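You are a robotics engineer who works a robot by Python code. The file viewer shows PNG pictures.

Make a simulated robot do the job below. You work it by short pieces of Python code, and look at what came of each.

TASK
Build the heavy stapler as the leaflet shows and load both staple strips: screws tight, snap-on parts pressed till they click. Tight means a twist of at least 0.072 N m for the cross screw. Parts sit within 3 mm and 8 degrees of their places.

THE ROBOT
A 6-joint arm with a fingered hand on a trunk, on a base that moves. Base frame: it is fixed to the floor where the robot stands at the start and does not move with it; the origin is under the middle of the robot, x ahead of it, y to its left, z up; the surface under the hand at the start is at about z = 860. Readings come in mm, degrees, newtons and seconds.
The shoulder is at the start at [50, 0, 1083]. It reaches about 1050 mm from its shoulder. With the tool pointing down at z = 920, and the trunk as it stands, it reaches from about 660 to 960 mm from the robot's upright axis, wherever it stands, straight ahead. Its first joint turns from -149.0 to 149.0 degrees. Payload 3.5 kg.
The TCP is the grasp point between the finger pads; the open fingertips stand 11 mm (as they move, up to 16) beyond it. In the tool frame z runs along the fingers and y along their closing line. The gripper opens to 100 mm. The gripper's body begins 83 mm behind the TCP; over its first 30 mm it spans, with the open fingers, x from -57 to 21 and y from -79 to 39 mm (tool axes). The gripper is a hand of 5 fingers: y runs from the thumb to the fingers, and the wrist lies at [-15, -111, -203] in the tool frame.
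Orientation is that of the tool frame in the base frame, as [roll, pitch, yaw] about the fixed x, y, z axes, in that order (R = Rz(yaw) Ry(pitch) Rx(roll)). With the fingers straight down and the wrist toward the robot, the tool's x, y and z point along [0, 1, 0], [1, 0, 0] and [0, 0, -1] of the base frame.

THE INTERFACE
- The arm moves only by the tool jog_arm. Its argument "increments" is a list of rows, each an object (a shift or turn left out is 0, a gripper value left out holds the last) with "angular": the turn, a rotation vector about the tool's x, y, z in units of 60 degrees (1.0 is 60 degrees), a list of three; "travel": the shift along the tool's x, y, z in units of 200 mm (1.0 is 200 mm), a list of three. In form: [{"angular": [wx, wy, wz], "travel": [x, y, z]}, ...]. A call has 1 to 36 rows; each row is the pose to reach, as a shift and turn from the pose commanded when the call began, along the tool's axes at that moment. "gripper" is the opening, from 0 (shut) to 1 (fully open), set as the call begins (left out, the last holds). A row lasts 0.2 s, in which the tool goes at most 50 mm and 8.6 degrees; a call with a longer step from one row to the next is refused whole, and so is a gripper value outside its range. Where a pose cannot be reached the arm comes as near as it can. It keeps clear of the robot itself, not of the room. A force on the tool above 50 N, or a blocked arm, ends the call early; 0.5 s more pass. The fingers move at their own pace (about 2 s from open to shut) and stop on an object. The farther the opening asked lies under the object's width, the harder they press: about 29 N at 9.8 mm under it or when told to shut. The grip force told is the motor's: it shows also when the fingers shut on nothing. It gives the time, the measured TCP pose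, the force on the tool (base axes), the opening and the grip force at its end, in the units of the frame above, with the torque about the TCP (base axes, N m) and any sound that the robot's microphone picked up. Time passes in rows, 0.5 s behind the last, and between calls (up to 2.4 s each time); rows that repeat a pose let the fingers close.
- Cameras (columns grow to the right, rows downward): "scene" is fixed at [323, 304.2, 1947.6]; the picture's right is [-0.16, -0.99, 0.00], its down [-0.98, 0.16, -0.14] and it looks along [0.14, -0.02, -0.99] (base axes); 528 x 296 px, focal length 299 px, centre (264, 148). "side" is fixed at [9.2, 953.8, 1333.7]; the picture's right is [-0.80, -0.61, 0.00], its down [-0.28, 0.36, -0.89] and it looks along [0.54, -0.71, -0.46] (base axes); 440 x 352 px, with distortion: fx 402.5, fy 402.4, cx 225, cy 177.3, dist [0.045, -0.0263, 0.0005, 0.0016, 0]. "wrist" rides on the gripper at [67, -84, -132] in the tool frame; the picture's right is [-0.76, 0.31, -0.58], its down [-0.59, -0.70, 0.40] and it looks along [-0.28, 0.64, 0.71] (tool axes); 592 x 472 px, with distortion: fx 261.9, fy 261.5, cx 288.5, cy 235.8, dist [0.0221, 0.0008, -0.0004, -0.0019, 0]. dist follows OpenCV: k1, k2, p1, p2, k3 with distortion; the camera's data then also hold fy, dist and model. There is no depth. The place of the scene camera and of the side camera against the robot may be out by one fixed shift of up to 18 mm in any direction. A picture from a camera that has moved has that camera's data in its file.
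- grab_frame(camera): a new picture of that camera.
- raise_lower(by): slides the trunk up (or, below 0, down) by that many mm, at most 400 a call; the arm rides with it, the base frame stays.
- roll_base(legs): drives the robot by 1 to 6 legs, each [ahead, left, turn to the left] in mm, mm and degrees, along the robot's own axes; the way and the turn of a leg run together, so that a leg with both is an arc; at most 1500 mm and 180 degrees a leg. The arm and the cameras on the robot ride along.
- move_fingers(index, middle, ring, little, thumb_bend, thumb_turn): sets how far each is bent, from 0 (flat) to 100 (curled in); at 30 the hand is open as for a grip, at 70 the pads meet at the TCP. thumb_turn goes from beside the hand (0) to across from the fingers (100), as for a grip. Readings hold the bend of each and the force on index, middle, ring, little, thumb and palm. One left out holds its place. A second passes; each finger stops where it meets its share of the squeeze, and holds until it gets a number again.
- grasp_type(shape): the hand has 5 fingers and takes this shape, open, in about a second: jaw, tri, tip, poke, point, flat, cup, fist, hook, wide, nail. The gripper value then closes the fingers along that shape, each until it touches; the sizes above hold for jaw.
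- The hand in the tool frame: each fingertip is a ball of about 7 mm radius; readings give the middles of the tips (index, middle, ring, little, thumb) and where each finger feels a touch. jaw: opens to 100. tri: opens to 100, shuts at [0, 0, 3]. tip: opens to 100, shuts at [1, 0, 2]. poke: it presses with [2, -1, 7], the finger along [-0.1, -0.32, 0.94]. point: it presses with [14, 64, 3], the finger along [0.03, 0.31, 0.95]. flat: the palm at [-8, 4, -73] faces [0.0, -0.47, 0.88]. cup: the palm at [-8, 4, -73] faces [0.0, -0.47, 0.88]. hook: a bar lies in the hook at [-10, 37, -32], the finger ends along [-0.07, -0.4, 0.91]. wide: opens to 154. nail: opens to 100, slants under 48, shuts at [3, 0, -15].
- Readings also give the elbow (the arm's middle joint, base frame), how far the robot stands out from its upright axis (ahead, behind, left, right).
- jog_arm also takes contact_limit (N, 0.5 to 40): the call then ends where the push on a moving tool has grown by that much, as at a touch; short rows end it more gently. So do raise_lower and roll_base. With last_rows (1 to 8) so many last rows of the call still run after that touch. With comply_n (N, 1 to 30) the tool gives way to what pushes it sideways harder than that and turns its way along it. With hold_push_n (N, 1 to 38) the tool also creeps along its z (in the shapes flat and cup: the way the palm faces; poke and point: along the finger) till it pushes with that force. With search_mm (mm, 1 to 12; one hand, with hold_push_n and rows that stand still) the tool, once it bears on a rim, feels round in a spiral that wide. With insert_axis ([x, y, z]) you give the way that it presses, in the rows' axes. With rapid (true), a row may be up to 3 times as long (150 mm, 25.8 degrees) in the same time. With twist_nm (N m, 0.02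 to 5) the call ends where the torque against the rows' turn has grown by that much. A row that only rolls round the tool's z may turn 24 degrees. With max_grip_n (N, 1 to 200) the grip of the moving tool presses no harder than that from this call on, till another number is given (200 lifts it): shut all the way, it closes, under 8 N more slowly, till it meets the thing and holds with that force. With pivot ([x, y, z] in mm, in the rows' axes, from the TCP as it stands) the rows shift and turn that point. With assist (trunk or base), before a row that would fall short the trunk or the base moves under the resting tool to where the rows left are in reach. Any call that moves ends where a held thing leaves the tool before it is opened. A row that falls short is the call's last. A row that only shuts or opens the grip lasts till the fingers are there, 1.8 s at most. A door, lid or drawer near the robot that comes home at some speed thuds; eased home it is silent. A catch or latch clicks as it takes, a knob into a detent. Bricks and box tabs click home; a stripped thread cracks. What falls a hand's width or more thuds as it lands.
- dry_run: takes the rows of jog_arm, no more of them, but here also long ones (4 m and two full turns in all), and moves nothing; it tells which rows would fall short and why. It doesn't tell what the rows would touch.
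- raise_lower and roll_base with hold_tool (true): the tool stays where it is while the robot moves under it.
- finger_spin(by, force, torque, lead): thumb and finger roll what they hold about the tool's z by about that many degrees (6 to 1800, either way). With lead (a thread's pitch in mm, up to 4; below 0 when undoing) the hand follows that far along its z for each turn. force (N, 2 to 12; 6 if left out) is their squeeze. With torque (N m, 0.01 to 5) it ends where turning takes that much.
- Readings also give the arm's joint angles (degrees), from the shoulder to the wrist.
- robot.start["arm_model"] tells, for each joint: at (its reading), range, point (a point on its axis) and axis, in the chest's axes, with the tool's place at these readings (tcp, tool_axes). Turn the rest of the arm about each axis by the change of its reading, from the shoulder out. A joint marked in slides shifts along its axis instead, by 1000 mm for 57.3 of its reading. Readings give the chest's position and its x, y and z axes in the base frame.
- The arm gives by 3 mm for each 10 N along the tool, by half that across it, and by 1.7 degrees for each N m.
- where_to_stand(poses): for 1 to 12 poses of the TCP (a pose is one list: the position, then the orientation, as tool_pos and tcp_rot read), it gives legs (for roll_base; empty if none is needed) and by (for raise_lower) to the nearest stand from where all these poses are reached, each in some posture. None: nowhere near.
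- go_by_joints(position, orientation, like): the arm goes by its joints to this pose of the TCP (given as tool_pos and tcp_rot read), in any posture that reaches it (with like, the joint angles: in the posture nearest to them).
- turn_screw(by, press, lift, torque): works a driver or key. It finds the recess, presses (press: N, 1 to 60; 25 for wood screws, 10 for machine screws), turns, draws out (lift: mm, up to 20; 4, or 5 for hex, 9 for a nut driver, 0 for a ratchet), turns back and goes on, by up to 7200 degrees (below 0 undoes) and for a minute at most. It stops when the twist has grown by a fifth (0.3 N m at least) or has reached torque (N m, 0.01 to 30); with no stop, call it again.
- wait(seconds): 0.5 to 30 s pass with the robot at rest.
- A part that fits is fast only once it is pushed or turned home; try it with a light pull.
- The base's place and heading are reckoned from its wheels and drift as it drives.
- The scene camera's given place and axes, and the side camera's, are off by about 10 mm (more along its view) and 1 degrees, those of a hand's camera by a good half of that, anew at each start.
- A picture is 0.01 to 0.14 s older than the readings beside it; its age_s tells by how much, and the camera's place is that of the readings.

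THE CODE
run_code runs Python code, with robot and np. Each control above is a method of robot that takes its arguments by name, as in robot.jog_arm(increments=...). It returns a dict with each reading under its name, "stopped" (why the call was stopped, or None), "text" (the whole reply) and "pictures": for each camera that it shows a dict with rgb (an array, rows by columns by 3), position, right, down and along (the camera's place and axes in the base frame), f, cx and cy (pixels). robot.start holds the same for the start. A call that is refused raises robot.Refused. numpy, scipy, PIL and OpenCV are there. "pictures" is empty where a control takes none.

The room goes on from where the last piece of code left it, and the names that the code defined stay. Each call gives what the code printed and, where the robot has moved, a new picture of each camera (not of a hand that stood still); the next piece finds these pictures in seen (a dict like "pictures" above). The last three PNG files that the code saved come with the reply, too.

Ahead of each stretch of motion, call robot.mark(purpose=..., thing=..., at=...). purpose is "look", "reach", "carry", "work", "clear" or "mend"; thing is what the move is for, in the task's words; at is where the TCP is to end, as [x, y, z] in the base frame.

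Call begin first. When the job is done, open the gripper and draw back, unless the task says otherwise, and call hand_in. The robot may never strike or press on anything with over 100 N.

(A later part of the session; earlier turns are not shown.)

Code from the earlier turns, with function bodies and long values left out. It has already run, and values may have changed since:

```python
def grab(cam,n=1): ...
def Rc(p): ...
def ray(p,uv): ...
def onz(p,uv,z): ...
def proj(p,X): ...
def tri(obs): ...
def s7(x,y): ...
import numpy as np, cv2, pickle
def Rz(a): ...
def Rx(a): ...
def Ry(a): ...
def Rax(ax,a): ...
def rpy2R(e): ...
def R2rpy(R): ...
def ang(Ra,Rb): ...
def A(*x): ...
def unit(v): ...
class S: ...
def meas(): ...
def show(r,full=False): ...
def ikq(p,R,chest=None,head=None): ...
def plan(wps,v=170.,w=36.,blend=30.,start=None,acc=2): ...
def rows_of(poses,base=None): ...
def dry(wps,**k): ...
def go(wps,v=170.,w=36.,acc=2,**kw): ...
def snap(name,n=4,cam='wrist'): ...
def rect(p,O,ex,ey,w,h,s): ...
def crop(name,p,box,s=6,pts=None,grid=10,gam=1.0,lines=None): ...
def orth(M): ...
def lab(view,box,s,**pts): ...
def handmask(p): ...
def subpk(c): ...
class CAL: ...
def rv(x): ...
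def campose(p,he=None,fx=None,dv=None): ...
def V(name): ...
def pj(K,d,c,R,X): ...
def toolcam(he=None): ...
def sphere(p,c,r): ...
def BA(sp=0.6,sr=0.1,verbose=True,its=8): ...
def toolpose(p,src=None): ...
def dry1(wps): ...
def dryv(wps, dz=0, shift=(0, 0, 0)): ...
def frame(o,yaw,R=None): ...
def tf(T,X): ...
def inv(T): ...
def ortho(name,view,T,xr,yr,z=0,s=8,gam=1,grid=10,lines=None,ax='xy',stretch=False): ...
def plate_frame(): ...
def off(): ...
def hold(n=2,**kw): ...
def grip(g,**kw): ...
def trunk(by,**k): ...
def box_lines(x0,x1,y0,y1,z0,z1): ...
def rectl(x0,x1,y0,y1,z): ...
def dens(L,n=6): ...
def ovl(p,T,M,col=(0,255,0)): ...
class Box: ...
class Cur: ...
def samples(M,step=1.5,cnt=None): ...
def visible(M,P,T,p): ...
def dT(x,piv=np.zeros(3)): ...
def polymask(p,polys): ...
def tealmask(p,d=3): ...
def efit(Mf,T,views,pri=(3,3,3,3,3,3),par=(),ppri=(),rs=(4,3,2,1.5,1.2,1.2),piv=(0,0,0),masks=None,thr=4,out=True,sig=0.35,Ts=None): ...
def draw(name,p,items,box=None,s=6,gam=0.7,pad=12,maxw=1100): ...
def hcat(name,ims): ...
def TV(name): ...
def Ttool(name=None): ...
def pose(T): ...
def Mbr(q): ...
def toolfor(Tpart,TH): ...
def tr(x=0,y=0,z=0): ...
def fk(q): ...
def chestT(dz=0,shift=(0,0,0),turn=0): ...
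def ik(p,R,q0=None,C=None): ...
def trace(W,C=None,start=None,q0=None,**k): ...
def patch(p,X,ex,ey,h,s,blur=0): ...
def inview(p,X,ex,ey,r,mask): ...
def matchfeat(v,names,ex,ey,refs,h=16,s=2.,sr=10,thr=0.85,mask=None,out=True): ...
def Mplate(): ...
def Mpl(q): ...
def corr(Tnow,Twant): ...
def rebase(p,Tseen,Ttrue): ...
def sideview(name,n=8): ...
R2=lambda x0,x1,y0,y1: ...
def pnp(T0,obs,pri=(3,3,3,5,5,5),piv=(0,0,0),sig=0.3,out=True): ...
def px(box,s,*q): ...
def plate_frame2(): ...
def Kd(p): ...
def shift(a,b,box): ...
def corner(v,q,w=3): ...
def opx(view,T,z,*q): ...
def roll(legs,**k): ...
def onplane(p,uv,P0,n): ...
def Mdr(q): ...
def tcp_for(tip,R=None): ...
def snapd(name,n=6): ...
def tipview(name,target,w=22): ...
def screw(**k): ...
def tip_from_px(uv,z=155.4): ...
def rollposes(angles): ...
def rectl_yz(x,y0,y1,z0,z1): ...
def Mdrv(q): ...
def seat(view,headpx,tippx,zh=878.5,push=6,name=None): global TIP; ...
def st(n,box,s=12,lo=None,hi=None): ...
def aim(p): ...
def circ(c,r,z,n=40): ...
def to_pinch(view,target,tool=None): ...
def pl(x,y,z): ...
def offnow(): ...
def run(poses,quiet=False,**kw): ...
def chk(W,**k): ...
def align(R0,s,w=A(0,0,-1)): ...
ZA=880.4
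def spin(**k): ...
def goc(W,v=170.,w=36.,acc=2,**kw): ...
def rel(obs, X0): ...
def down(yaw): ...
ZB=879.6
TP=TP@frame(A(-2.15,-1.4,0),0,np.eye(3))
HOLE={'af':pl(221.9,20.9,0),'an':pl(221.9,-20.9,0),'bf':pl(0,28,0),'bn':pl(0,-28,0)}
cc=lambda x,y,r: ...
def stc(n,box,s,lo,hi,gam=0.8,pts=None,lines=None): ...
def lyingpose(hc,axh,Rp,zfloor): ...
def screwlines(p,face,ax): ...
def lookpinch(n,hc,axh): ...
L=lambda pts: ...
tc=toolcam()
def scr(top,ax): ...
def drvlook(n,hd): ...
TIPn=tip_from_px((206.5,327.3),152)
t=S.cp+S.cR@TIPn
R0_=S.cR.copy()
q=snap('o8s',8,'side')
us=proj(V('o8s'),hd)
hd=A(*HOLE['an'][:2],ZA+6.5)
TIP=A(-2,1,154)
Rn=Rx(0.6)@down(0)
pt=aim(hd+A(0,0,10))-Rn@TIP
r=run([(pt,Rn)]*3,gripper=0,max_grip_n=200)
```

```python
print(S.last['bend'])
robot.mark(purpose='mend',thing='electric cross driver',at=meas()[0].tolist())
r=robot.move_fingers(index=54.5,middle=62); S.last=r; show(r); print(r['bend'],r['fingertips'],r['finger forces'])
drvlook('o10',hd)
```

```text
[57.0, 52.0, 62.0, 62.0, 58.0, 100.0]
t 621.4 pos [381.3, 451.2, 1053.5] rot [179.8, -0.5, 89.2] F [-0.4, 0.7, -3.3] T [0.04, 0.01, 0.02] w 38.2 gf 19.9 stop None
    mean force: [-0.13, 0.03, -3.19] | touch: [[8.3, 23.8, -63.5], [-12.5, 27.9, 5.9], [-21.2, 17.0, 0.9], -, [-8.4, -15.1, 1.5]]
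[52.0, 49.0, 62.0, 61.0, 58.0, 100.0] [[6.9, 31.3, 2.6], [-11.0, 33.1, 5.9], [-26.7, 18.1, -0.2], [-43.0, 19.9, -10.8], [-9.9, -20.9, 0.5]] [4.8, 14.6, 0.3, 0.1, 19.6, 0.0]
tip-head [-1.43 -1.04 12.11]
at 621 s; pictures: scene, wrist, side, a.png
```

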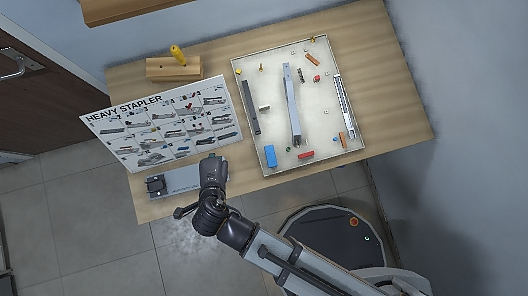

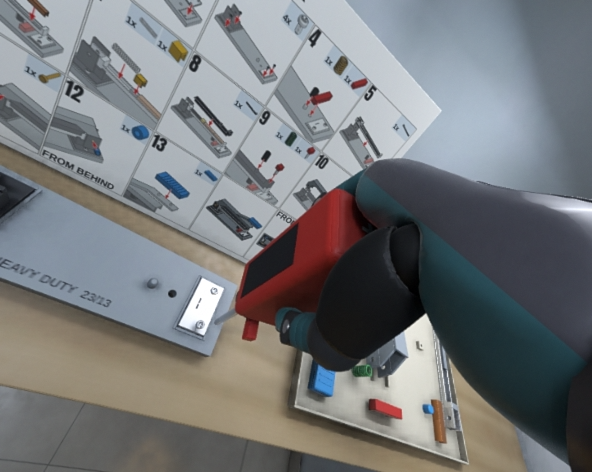

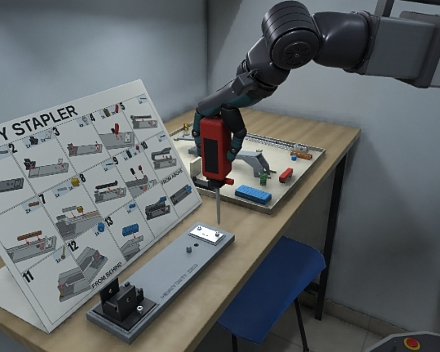

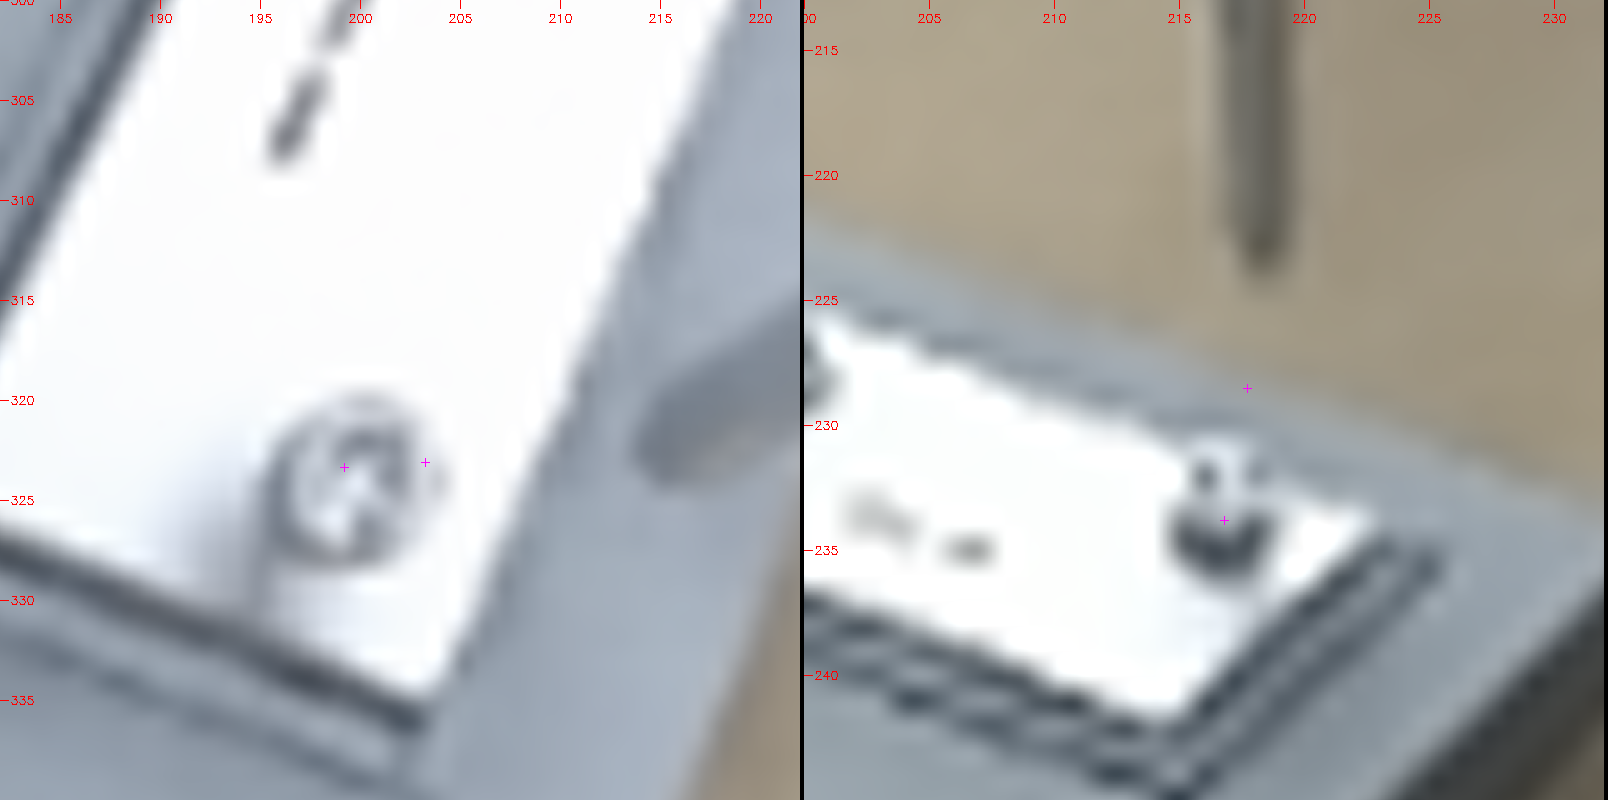

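```python
r=run([(S.cp,S.cR)]*3,gripper=0,max_grip_n=200); print(r['bend'],r['fingertips'],r['finger forces'])
def drvlook(n,hd,w=0):
    snapd(n,6); q=snap(n+'s',8,'side'); q['fixed']='side'
    p=V(n); u=proj(p,hd); us=proj(V(n+'s'),hd); tw=tf(Ttool(n),TIP); print('tip-head',tw-hd,'head px',u,us)
    vl=proj(V(n+'s'),[hd,hd+A(0,0,90)]); 
    hcat('a.png',[stc(n,(188,298,243,343),18,0,255,gam=0.8,pts=[u]),stc(n+'s',(int(us[0])-14,int(us[1])-42,int(us[0])+16,int(us[1])+8),16,0,255,gam=0.8,pts=[us],lines=[vl+A(-8,0)])])
drvlook('o11',hd)
```

```text
t 622.2 pos [381.3, 451.2, 1053.5] rot [179.8, -0.4, 89.2] F [0.0, 0.4, -2.9] T [-0.02, 0.03, 0.02] w 29.6 gf 29.1 stop None
    mean force: [-0.03, 0.37, -3.05] | touch: [[6.5, 24.8, 3.8], [-12.0, 26.7, 4.3], -, -, [-5.0, -16.3, 2.3]] | joints allow a turn about the tool's z of: [70.0, -110.0]
    meas-cmd [-0.03  0.99 -1.41] [-0.2 -0.2 -0.8] q [-50.8, 97.4, 0.0, 4.1, -29.2, -74.0, 54.2] chest z 1182.9
[52.0, 50.0, 58.0, 57.0, 65.0, 100.0] [[7.4, 29.0, 4.1], [-10.8, 31.8, 5.0], [-26.6, 22.0, -0.3], [-43.2, 24.0, -11.1], [-6.3, -20.0, 3.0]] [15.5, 12.2, 0.0, 0.0, 28.0, 0.1]
tip-head [-1.44 -1.2  12.09] head px [199.05 323.28] [216.8 233.8]
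at 622 s; pictures: scene, wrist, side, a.png
```

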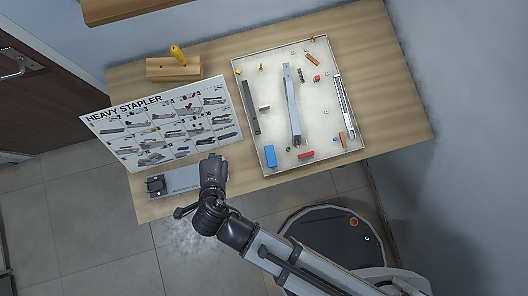

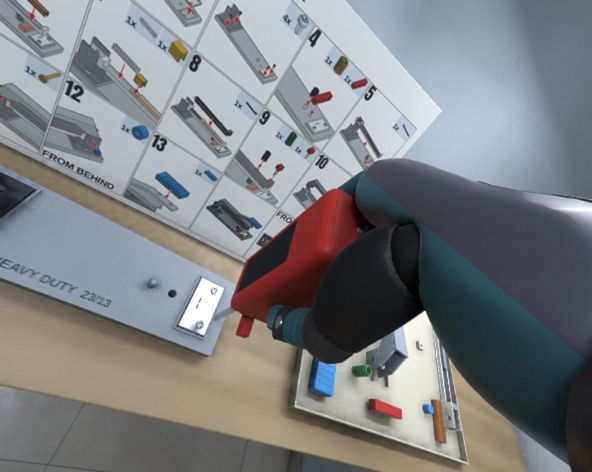

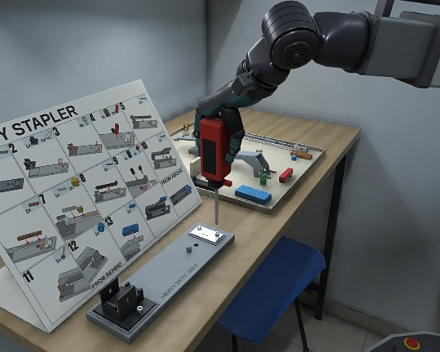

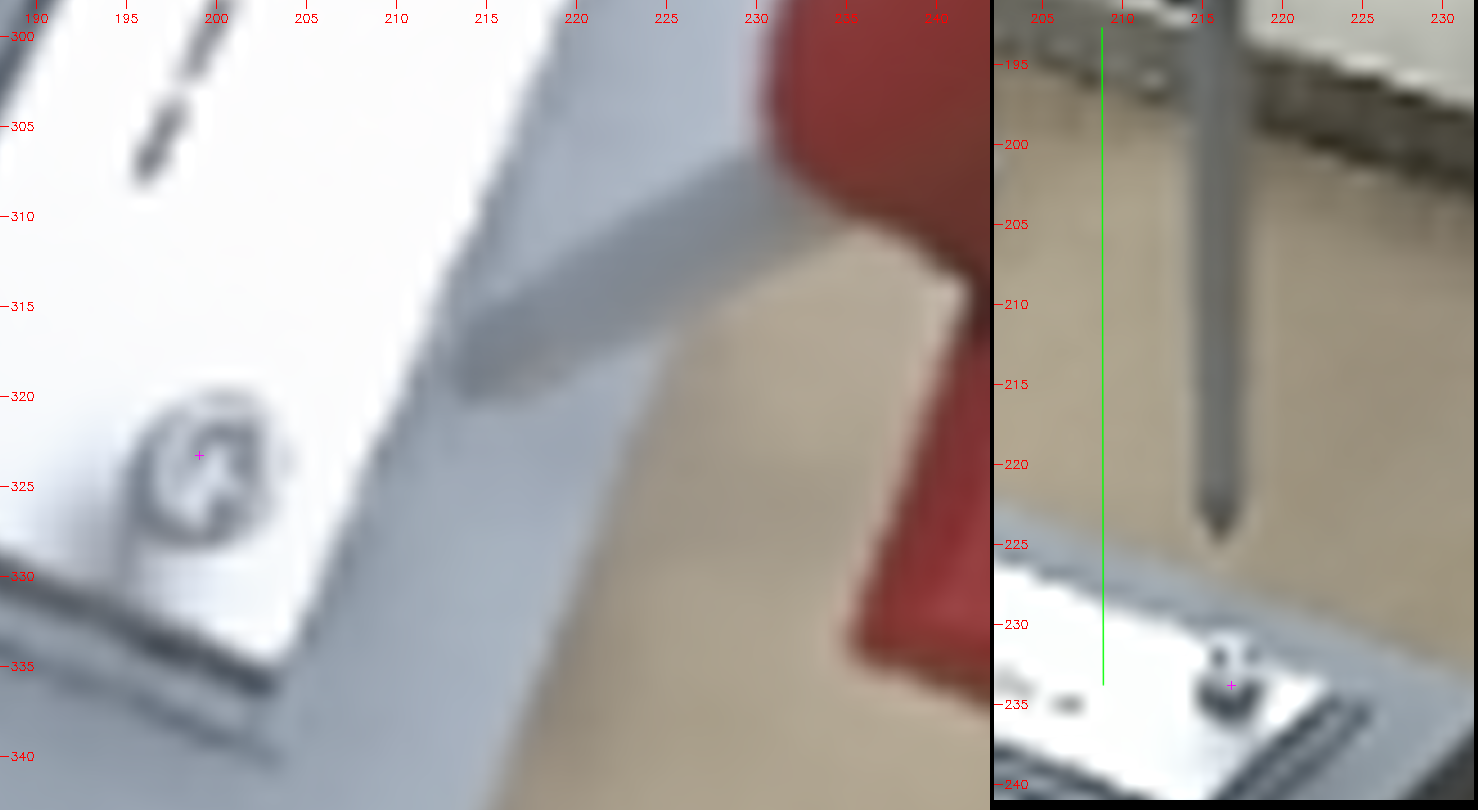

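```python
def center(n,hw,tw,hs,ts,gap=5):
    global TIP
    X,e=rel([(V(n),hw,tw),(V(n+'s'),hs,ts)],hd); d=hd-X
    TIP=tf(inv(Ttool(n)),X+(onz(V(n),hw,hd[2])-hd)); print('d',d,e,'TIP',TIP)
    return S.cp+A(d[0],d[1],d[2]+gap)
robot.mark(purpose='reach',thing='near anvil cross screw',at=(HOLE['an']+A(0,0,165)).tolist())
pt=center('o11',(200.3,323.6),(213.2,319.3),(217,232),(216.1,225.0))
r=goc([(pt,None)],v=40,acc=1)
drvlook('o12',hd)
```

```text
d [-8.14  8.16 -8.08] [array([ 0. , -0.3]), array([0.2, 0. ])] TIP [-10.21  11.01 157.97]
t 623.1 pos [374.6, 458.4, 1048.2] rot [179.7, -0.4, 89.2] F [0.2, -0.2, -3.4] T [0.02, 0.0, 0.04] w 29.2 gf 29.3 stop None
    touch: [[5.7, 23.9, 4.7], [-11.3, 27.7, 5.5], -, -, [-8.9, -15.6, 2.3]] | joints allow a turn about the tool's z of: [70.0, -110.0]
    meas-cmd [ 1.41  0.03 -3.63] [-0.2 -0.3 -0.8] q [-51.9, 97.1, 0.0, 4.1, -29.7, -74.3, 55.4] chest z 1182.9
tip-head [ 1.68 -1.84  3.4 ] head px [209.82 320.15] [216.8 233.8]
at 623 s; pictures: scene, wrist, side, a.png
```

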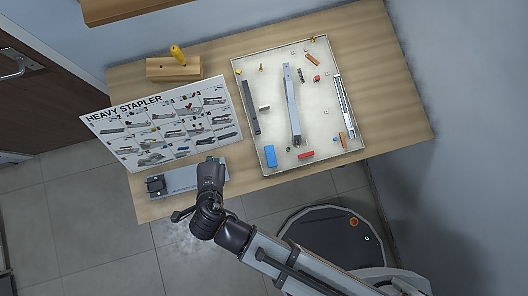

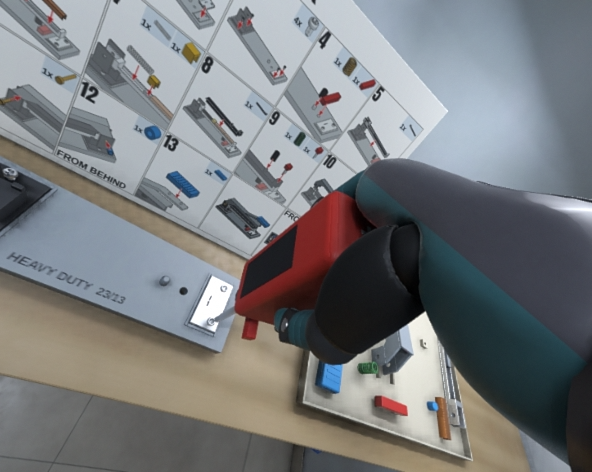

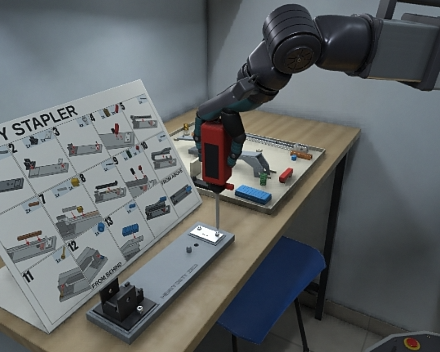

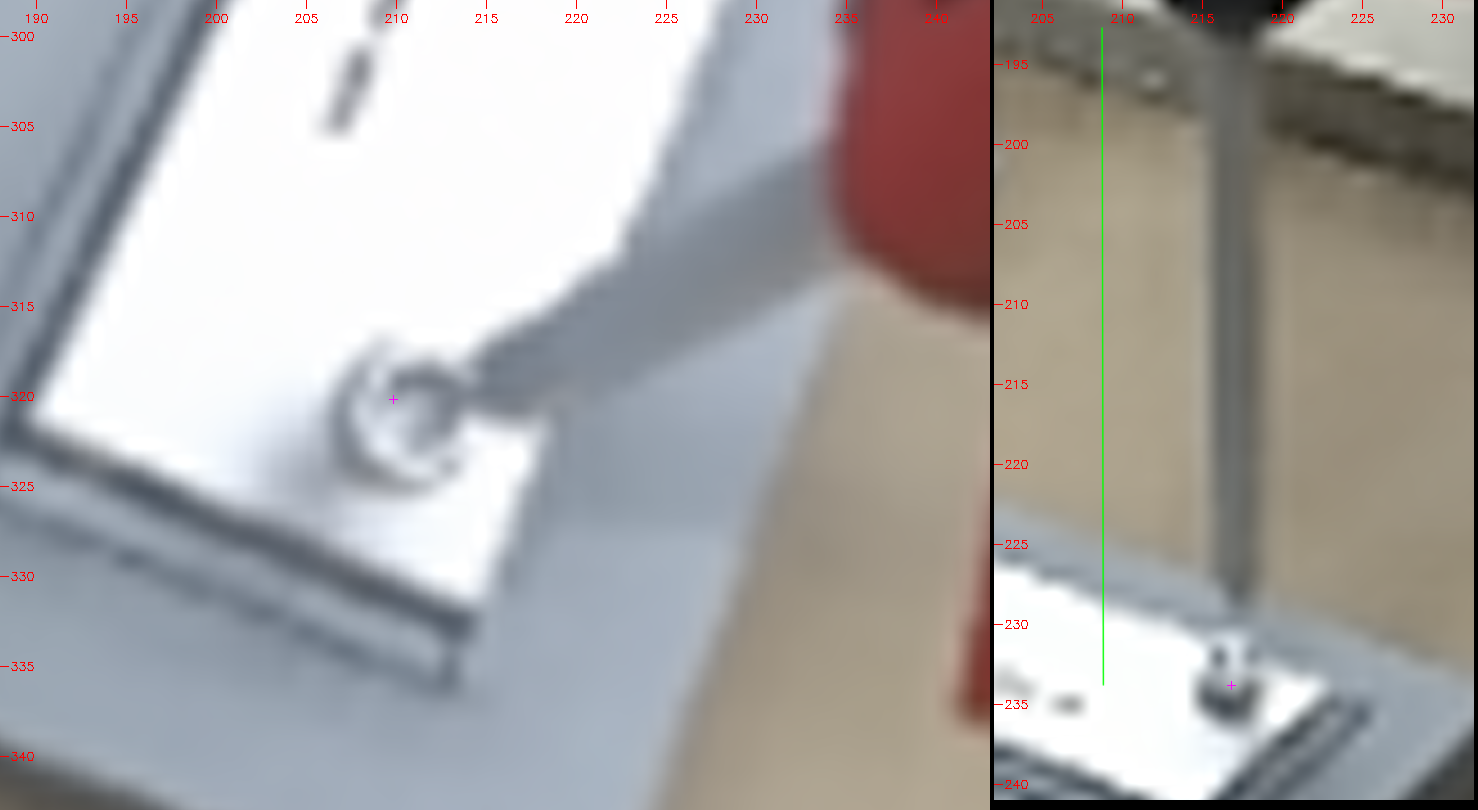

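```python
pt=center('o12',(211.5,320.8),(213.6,320.3),(217,232),(217.2,230.3),gap=4)
if np.linalg.norm((pt-S.cp)[:2])>0.8: r=run([(pt,S.cR)]*2,quiet=True)
robot.mark(purpose='work',thing='near anvil cross screw',at=(meas()[0]-A(0,0,10)).tolist())
r=screw(by=3600,press=11,lift=5,torque=0.11); print(r['bend'],r['fingertips'],r['finger forces'])
drvlook('o13',hd-A(0,0,3))
```

```text
d [-0.44  1.06 -3.15] [array([-0. ,  0.1]), array([-0., -0.])] TIP [-11.45  10.06 158.21]
t 646.5 pos [383.7, 450.6, 1035.1] rot [-177.4, -5.0, 92.2] F [0.1, 0.5, -4.7] T [0.09, 0.02, 0.46] w 29.7 gf 28.7 stop the twist has grown
    touch: [[5.4, 23.4, 4.2], [-10.0, 29.9, 5.3], -, -, [-13.3, -14.9, 1.0]] | heard: click | turned: 0.0 | stopped: the twist has grown
[55.0, 49.0, 59.0, 57.0, 65.0, 100.0] [[7.0, 27.2, 3.9], [-8.1, 32.9, 5.2], [-26.6, 22.0, -0.3], [-43.2, 24.0, -11.1], [-14.7, -18.7, 1.2]] [15.1, 17.0, 0.2, 0.1, 31.9, 0.0]
tip-head [ 1.58  1.51 -7.53] head px [216.   321.23] [216.81 235.09]
at 647 s; pictures: scene, wrist, side, a.png
```

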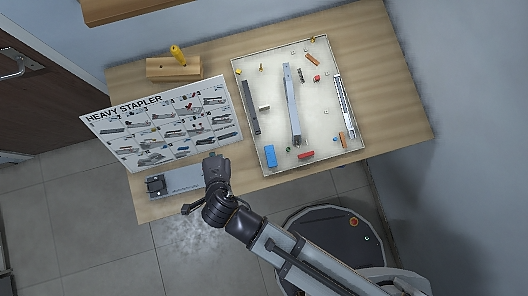

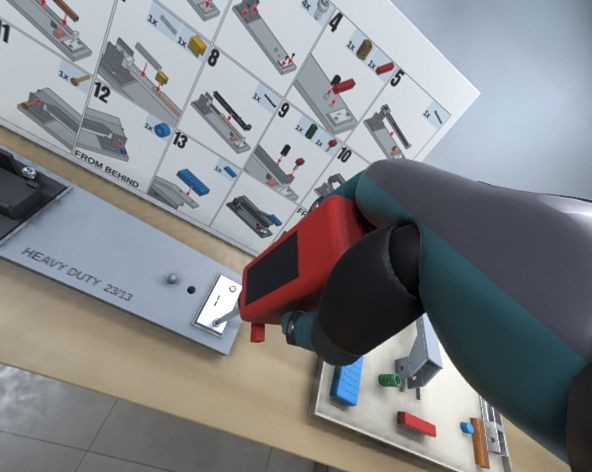

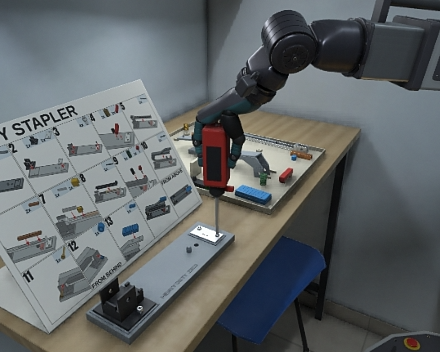

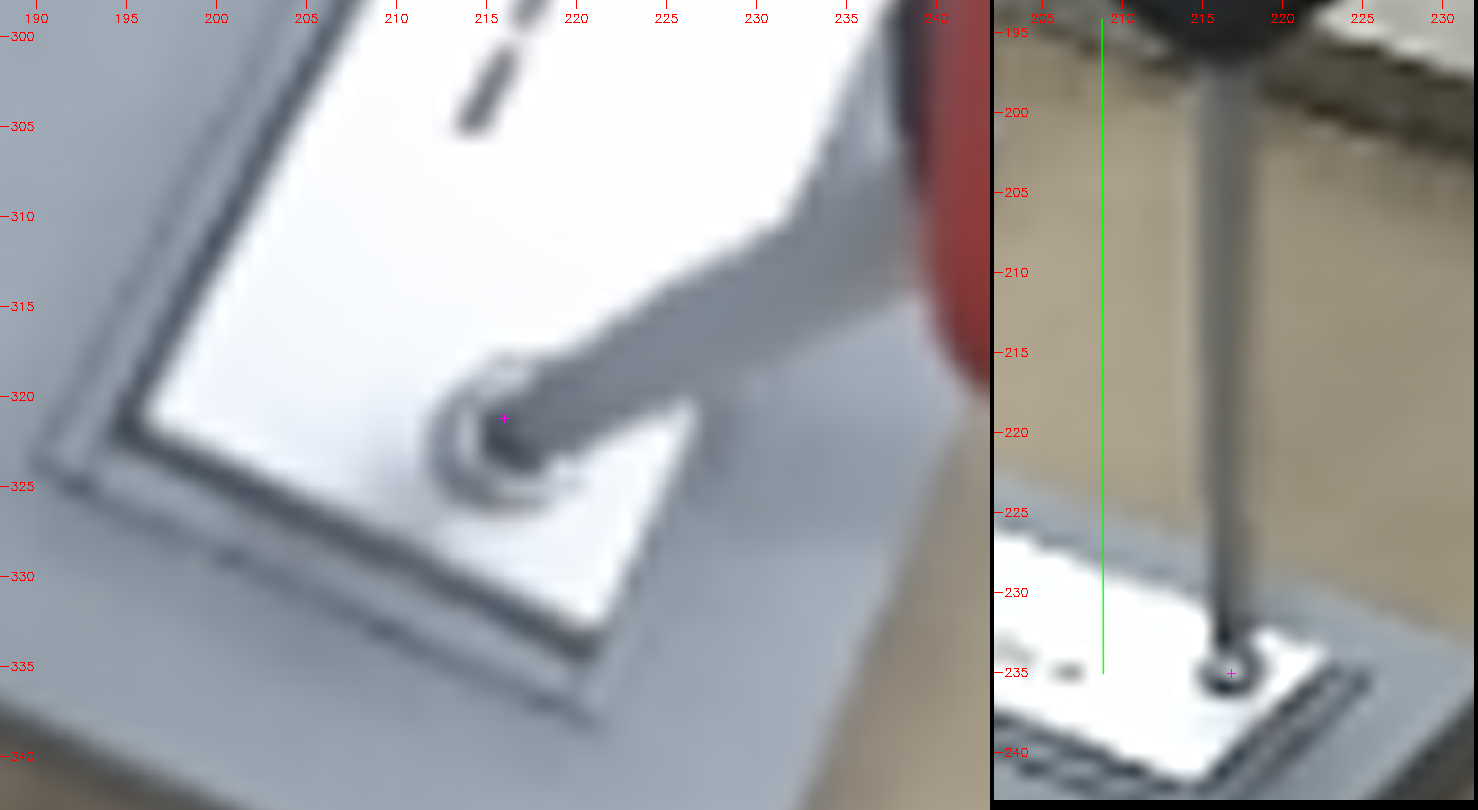

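```python
def unwind(px,z=152.5,ang=12):
    global TIP
    TIP=tip_from_px(px,z+1); t=S.cp+S.cR@TIP; R0_=S.cR.copy()
    r=run([(t-Rz(a)@R0_@TIP,Rz(a)@R0_) for a in(ang*0.4,ang*0.8,ang,ang)])
    return R0_
robot.mark(purpose='clear',thing='near anvil cross screw',at=(meas()[0]+A(0,0,20)).tolist())
Rv=unwind((216.6,321.8)); print(TIP)
OFF=A(2.0,1.5,-4.0); hd=A(*HOLE['bn'][:2],ZB+8.3); Rn=Rv
robot.mark(purpose='reach',thing='near bracket cross screw',at=(hd+A(0,0,160)).tolist())
W=[(S.cp+A(0,0,8),None,25),(S.cp+A(0,0,26),None,70),(aim(pl(60,-33,36))-Rn@TIP,Rn),(aim(hd+A(0,0,9))-Rn@TIP,Rn,70)]
r=goc(W,v=140); print(r['fingertips'],r['finger forces'])
drvlook('o14',hd)
```

```text
t 647.8 pos [384.1, 450.5, 1035.5] rot [-177.0, -4.8, 103.4] F [-0.9, -0.2, -5.8] T [-0.01, 0.16, 0.1] w 29.5 gf 28.8 stop None
    touch: [[4.7, 23.3, 4.0], [-11.2, 29.2, 4.7], -, -, [-10.7, -15.0, 2.0]] | joints allow a turn about the tool's z of: [90.0, -90.0]
    meas-cmd [ 2.44  2.3  -3.6 ] [-0.29  0.34 -0.77] q [-46.1, 96.4, 0.0, 3.2, -15.6, -65.6, 37.0] chest z 1182.9
[-13.89   8.82 153.5 ]
t 651.3 pos [356.8, 674.5, 1052.5] rot [-177.5, -4.6, 91.4] F [-0.7, -0.4, -2.7] T [-0.01, 0.0, 0.02] w 28.7 gf 29.2 stop None
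    touch: [[5.1, 22.4, 4.4], [-10.6, 28.9, 4.8], [-22.1, 19.6, 1.4], -, [-13.3, -14.3, 1.1]] | joints allow a turn about the tool's z of: [50.0, -120.0]
    meas-cmd [ 3.94  3.52 -2.77] [-0.4  -0.11 -0.81] q [-62.1, 96.1, 0.0, 13.4, -28.4, -75.7, 64.6] chest z 1182.6
[[7.0, 27.2, 3.9], [-9.5, 32.2, 4.9], [-26.6, 22.0, -0.3], [-43.2, 24.0, -11.1], [-16.4, -19.5, 1.3]] [13.2, 13.8, 0.4, 0.0, 27.4, 0.1]
tip-head [ 2.43  0.84 10.15] head px [213.32 325.76] [139.13 309.92]
at 651 s; pictures: scene, wrist, side, a.png
```

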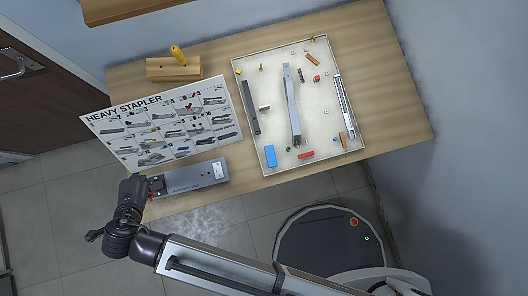

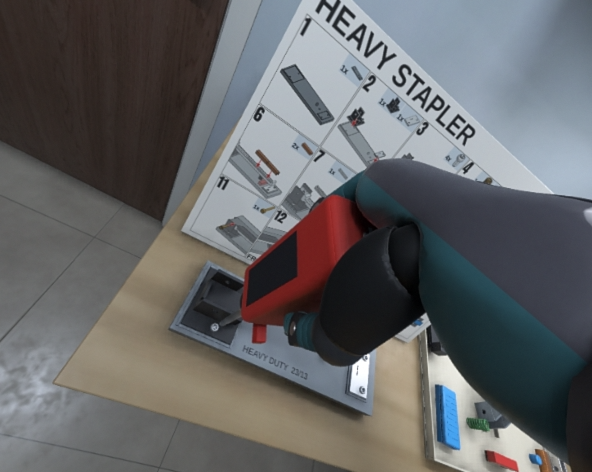

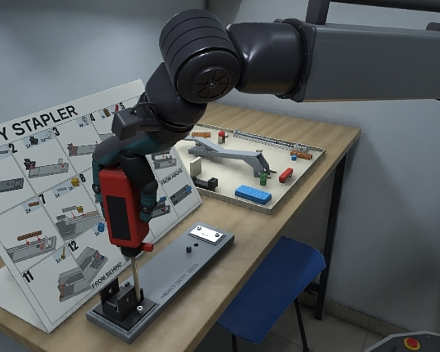

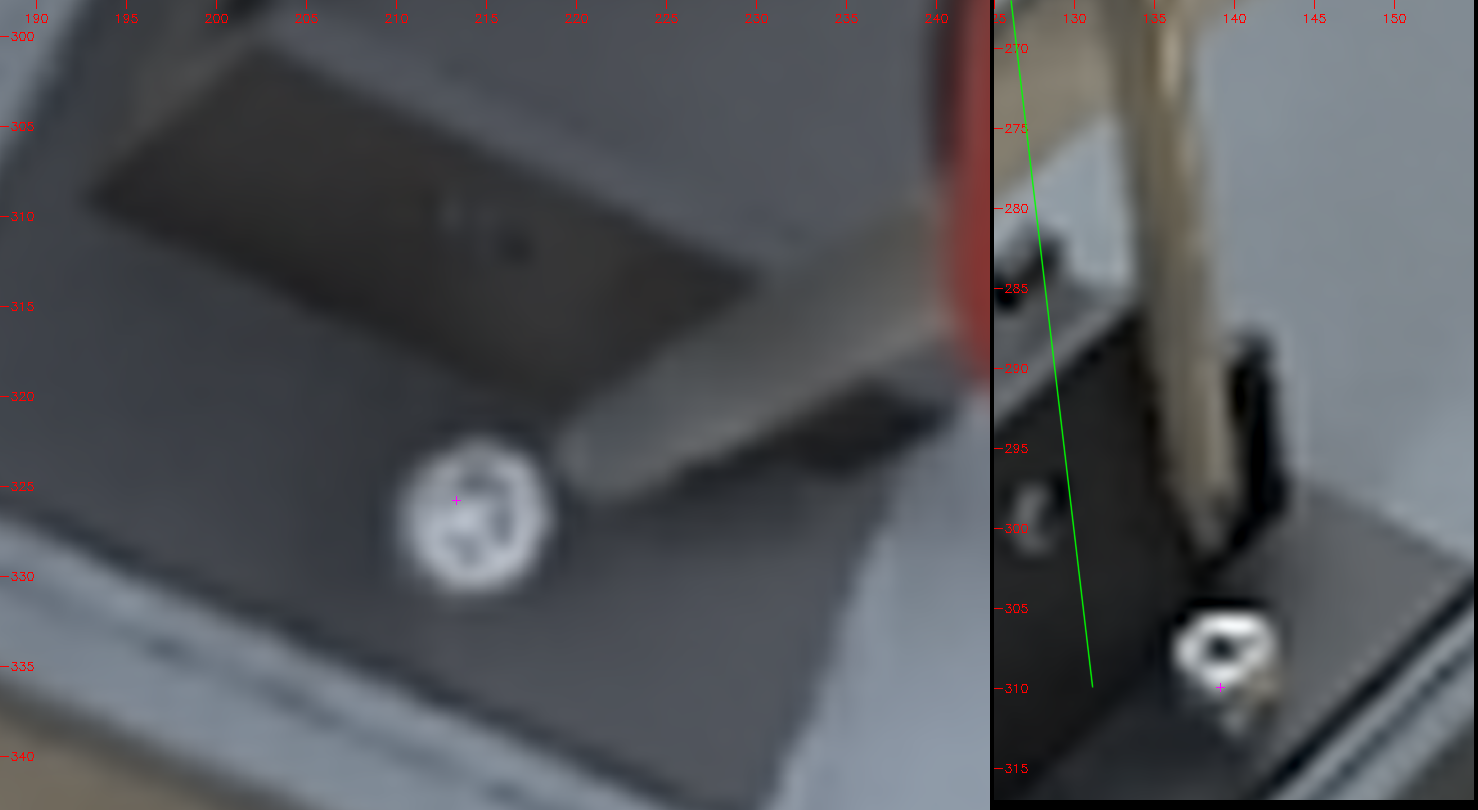

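```python
pt=center('o14',(214.6,326.5),(219.2,324.0),(139.4,307.5),(138.6,302.3),gap=4.5)
r=goc([(pt,None)],v=30,acc=1)
drvlook('o15',hd)
```

```text
d [-2.67  1.72 -7.25] [array([-0., -0.]), array([ 0., -0.])] TIP [-18.32   9.07 156.03]
t 652.1 pos [354.4, 675.9, 1048.8] rot [-177.5, -4.7, 91.4] F [0.7, -0.9, -2.7] T [0.0, 0.01, 0.01] w 28.7 gf 29.0 stop None
    touch: [[5.3, 23.7, 3.2], [-10.6, 29.0, 5.5], -, -, [-14.5, -14.8, 1.2]] | joints allow a turn about the tool's z of: [50.0, -130.0]
    meas-cmd [ 4.21  3.2  -3.71] [-0.3  -0.11 -0.81] q [-62.3, 95.9, 0.0, 13.3, -28.5, -75.6, 64.9] chest z 1182.6
tip-head [-0.03 -1.64  4.15] head px [216.8  323.83] [139.13 309.92]
at 652 s; pictures: scene, wrist, side, a.png
```

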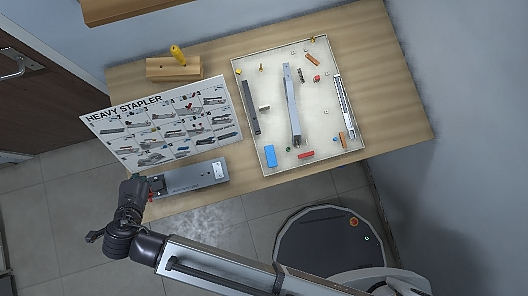

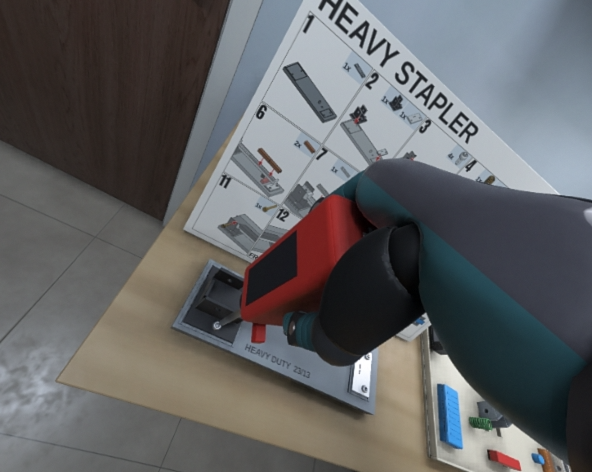

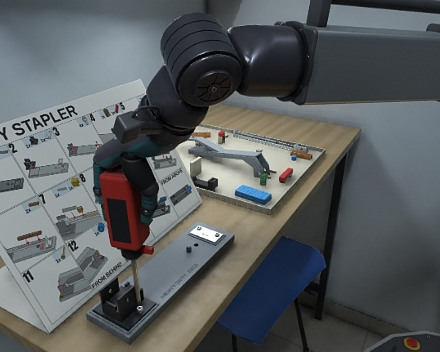

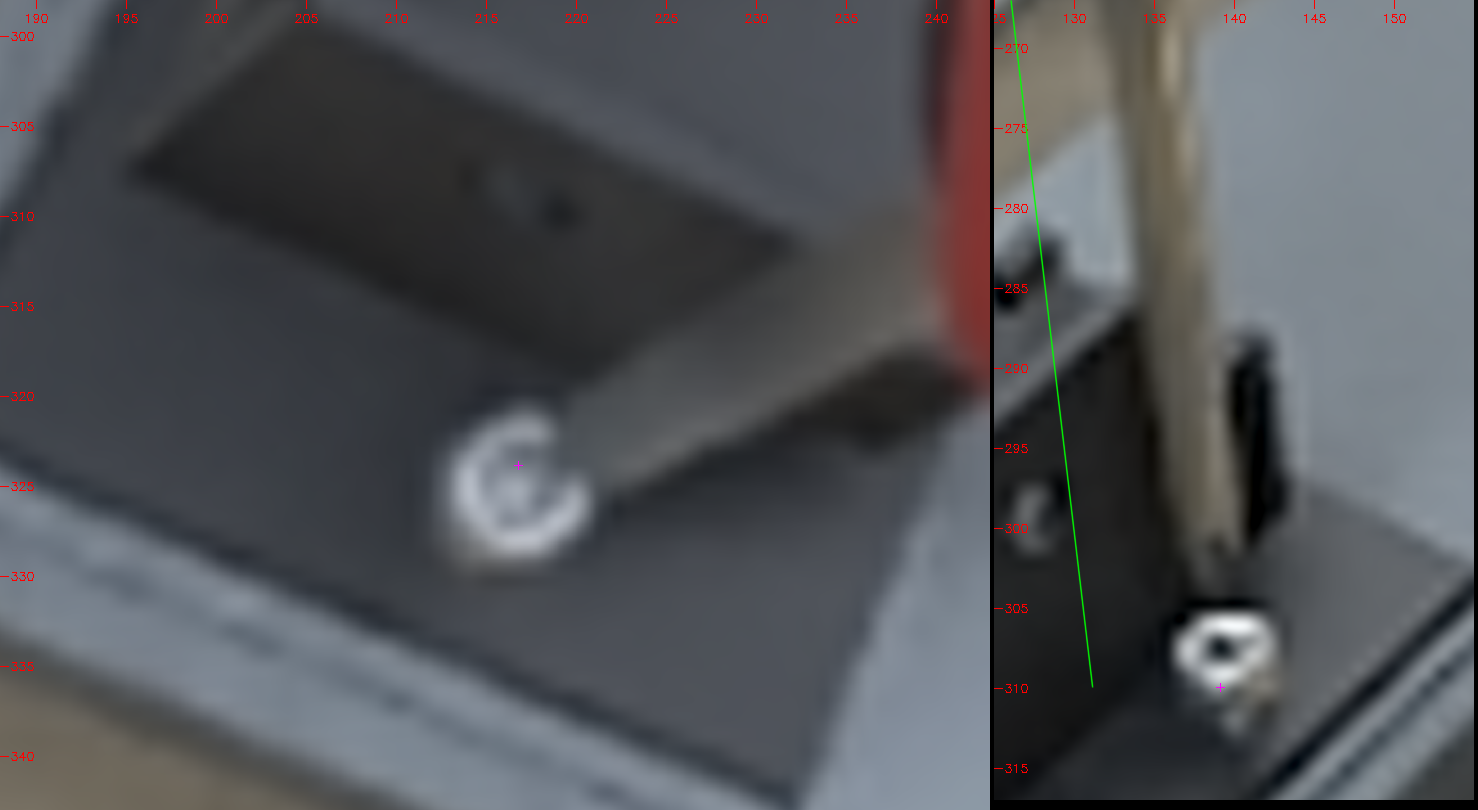

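```python
robot.mark(purpose='work',thing='near bracket cross screw',at=(meas()[0]-A(0,0,12)).tolist())
r=screw(by=3600,press=11,lift=5,torque=0.11); print(r['bend'],r['fingertips'],r['finger forces'])
drvlook('o16',hd-A(0,0,5))
```

```text
t 693.3 pos [364.7, 662.8, 987.3] rot [-173.6, -12.5, 90.7] F [0.4, 0.2, -0.1] T [0.29, 0.01, -0.05] w 30.9 gf 29.0 stop it turns freely and follows no thread
    touch: [[7.0, 26.3, 4.0], [-9.9, 27.2, 4.9], [-25.5, 23.6, -15.0], [-39.9, 20.3, -54.2], [-0.6, -14.7, 3.6]] | turned: 0.0 | stopped: it turns freely and follows no thread
[51.0, 50.0, 60.0, 57.0, 61.0, 100.0] [[7.7, 31.5, 3.8], [-10.0, 31.1, 5.5], [-27.4, 20.8, -0.4], [-44.4, 23.9, -10.8], [0.5, -20.0, 3.0]] [17.4, 10.6, 4.1, 1.3, 29.6, 0.1]
tip-head [ -0.96   6.03 -51.74] head px [233.84 317.08] [139.43 312.43]
at 693 s; pictures: scene, wrist, side, a.png
```

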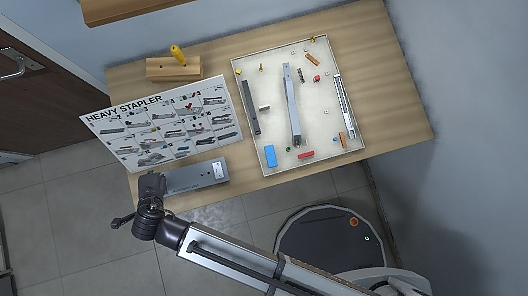

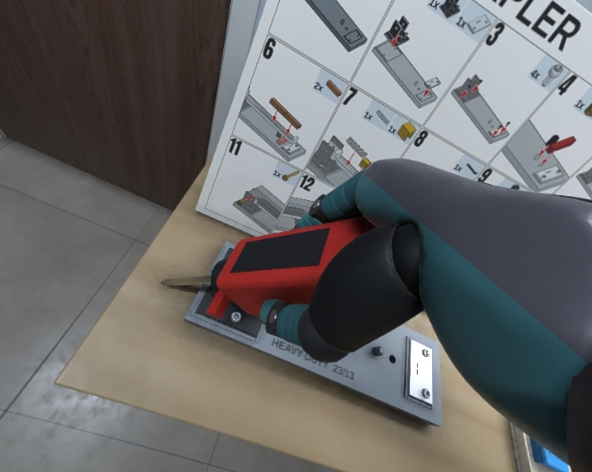

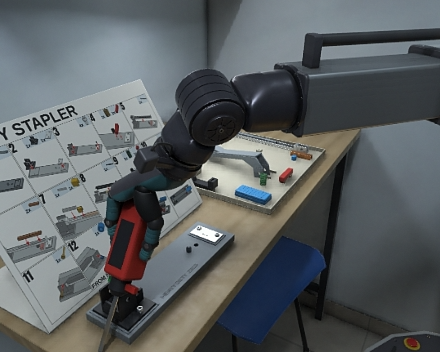

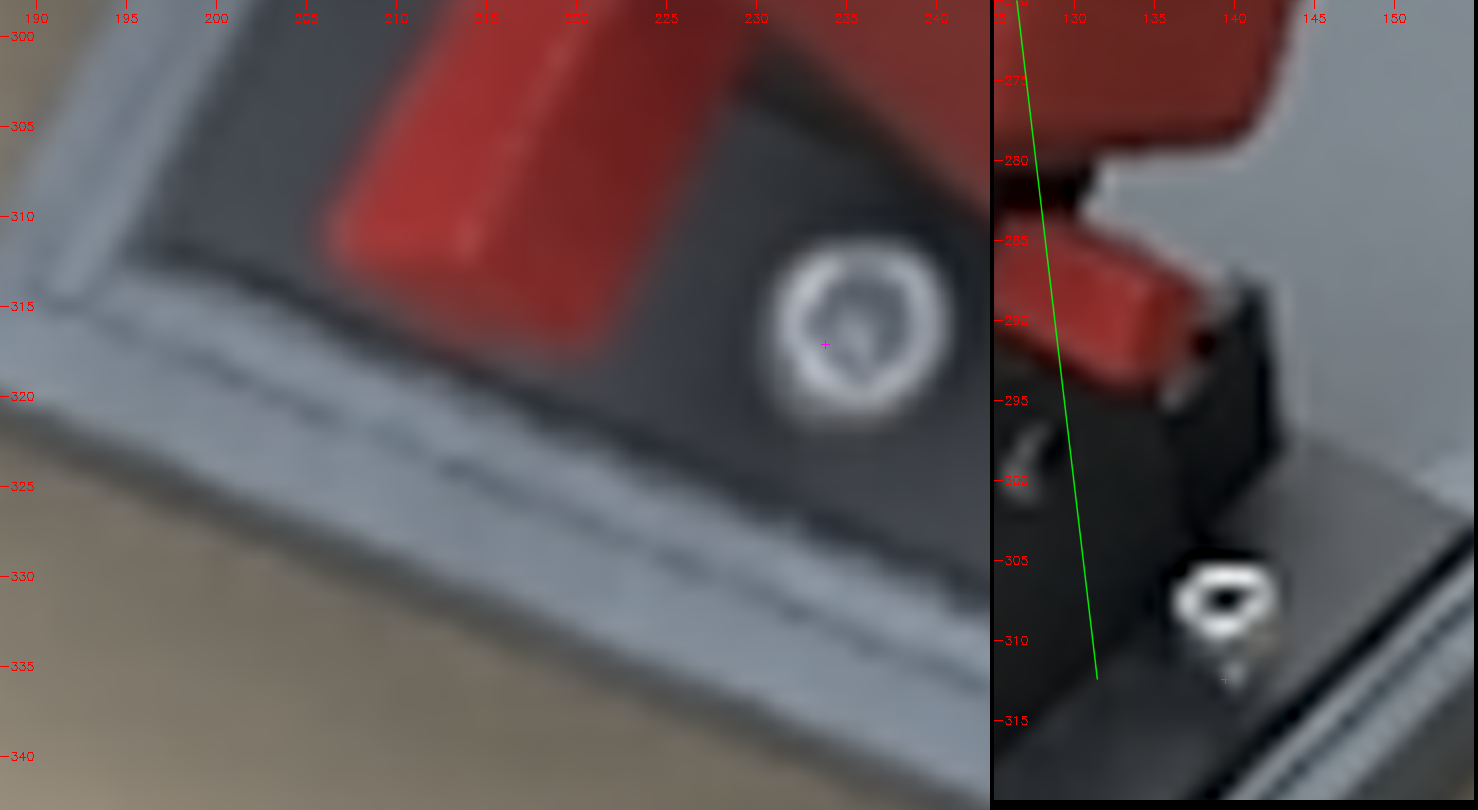

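```python
hcat('a.png',[stc('o16',(150,225,270,335),7,0,255,gam=0.8),stc('o16s',(85,255,160,352),8,0,255,gam=0.8)])
c=np.array(tc['position']); v=ray(tc,(161,282.5))[0]; G=A(-1,6,4)
for L in(145,150,155):
    b=v@(c-G); s_=-b+np.sqrt(b*b-((c-G)@(c-G)-L*L)); X=c+s_*v; print(L,X.round(1),tf(inv(TP),tf(Ttool('o16'),X)).round(1),proj(V('o16s'),tf(Ttool('o16'),X)))
print(S.last['text'])
```

```text
145 [ 56.8   8.5 137. ] [-75.  -21.3 -10.4] [ 98.64 355.62]
150 [ 56.7  10.4 142.4] [-76.  -19.9 -15.9] [ 97.91 358.49]
155 [ 56.6  12.3 147.8] [-76.9 -18.6 -21.3] [ 97.19 361.32]
time_s: 693.3
tool_pos: [364.7, 662.8, 987.3]
tcp_rot: [-173.6, -12.5, 90.7]
ft_force: [0.4, 0.2, -0.1]
wrist_torque: [0.29, 0.01, -0.05]
grip_width: 30.9
gripper_force: 29.0
shape: jaw
bend: [51.0, 50.0, 60.0, 57.0, 61.0, 100.0]
finger forces: [17.4, 10.6, 4.1, 1.3, 29.6, 0.1]
fingertips: [[7.7, 31.5, 3.8], [-10.0, 31.1, 5.5], [-27.4, 20.8, -0.4], [-44.4, 23.9, -10.8], [0.5, -20.0, 3.0]]
touch: [[7.0, 26.3, 4.0], [-9.9, 27.2, 4.9], [-25.5, 23.6, -15.0], [-39.9, 20.3, -54.2], [-0.6, -14.7, 3.6]]
joint angles: [-58.9, 90.9, 0.0, 11.7, -21.5, -65.5, 66.4]
elbow: [228.3, 511.9, 1194.7]
trunk travel left (down, up): [-678.0, 32.0]
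robot x, y, heading: [-126.3, 8.4, 0.4]
stands out: [554.0, 328.0, 697.0, 310.0]
chest position: [-124.4, 12.9, 1182.6]
chest axes: [[1.0, 0.003, 0.001], [-0.003, 1.0, -0.002], [-0.001, 0.002, 1.0]]
turned: 0.0
stopped: it turns freely and follows no thread
at 693 s; pictures: a.png
```

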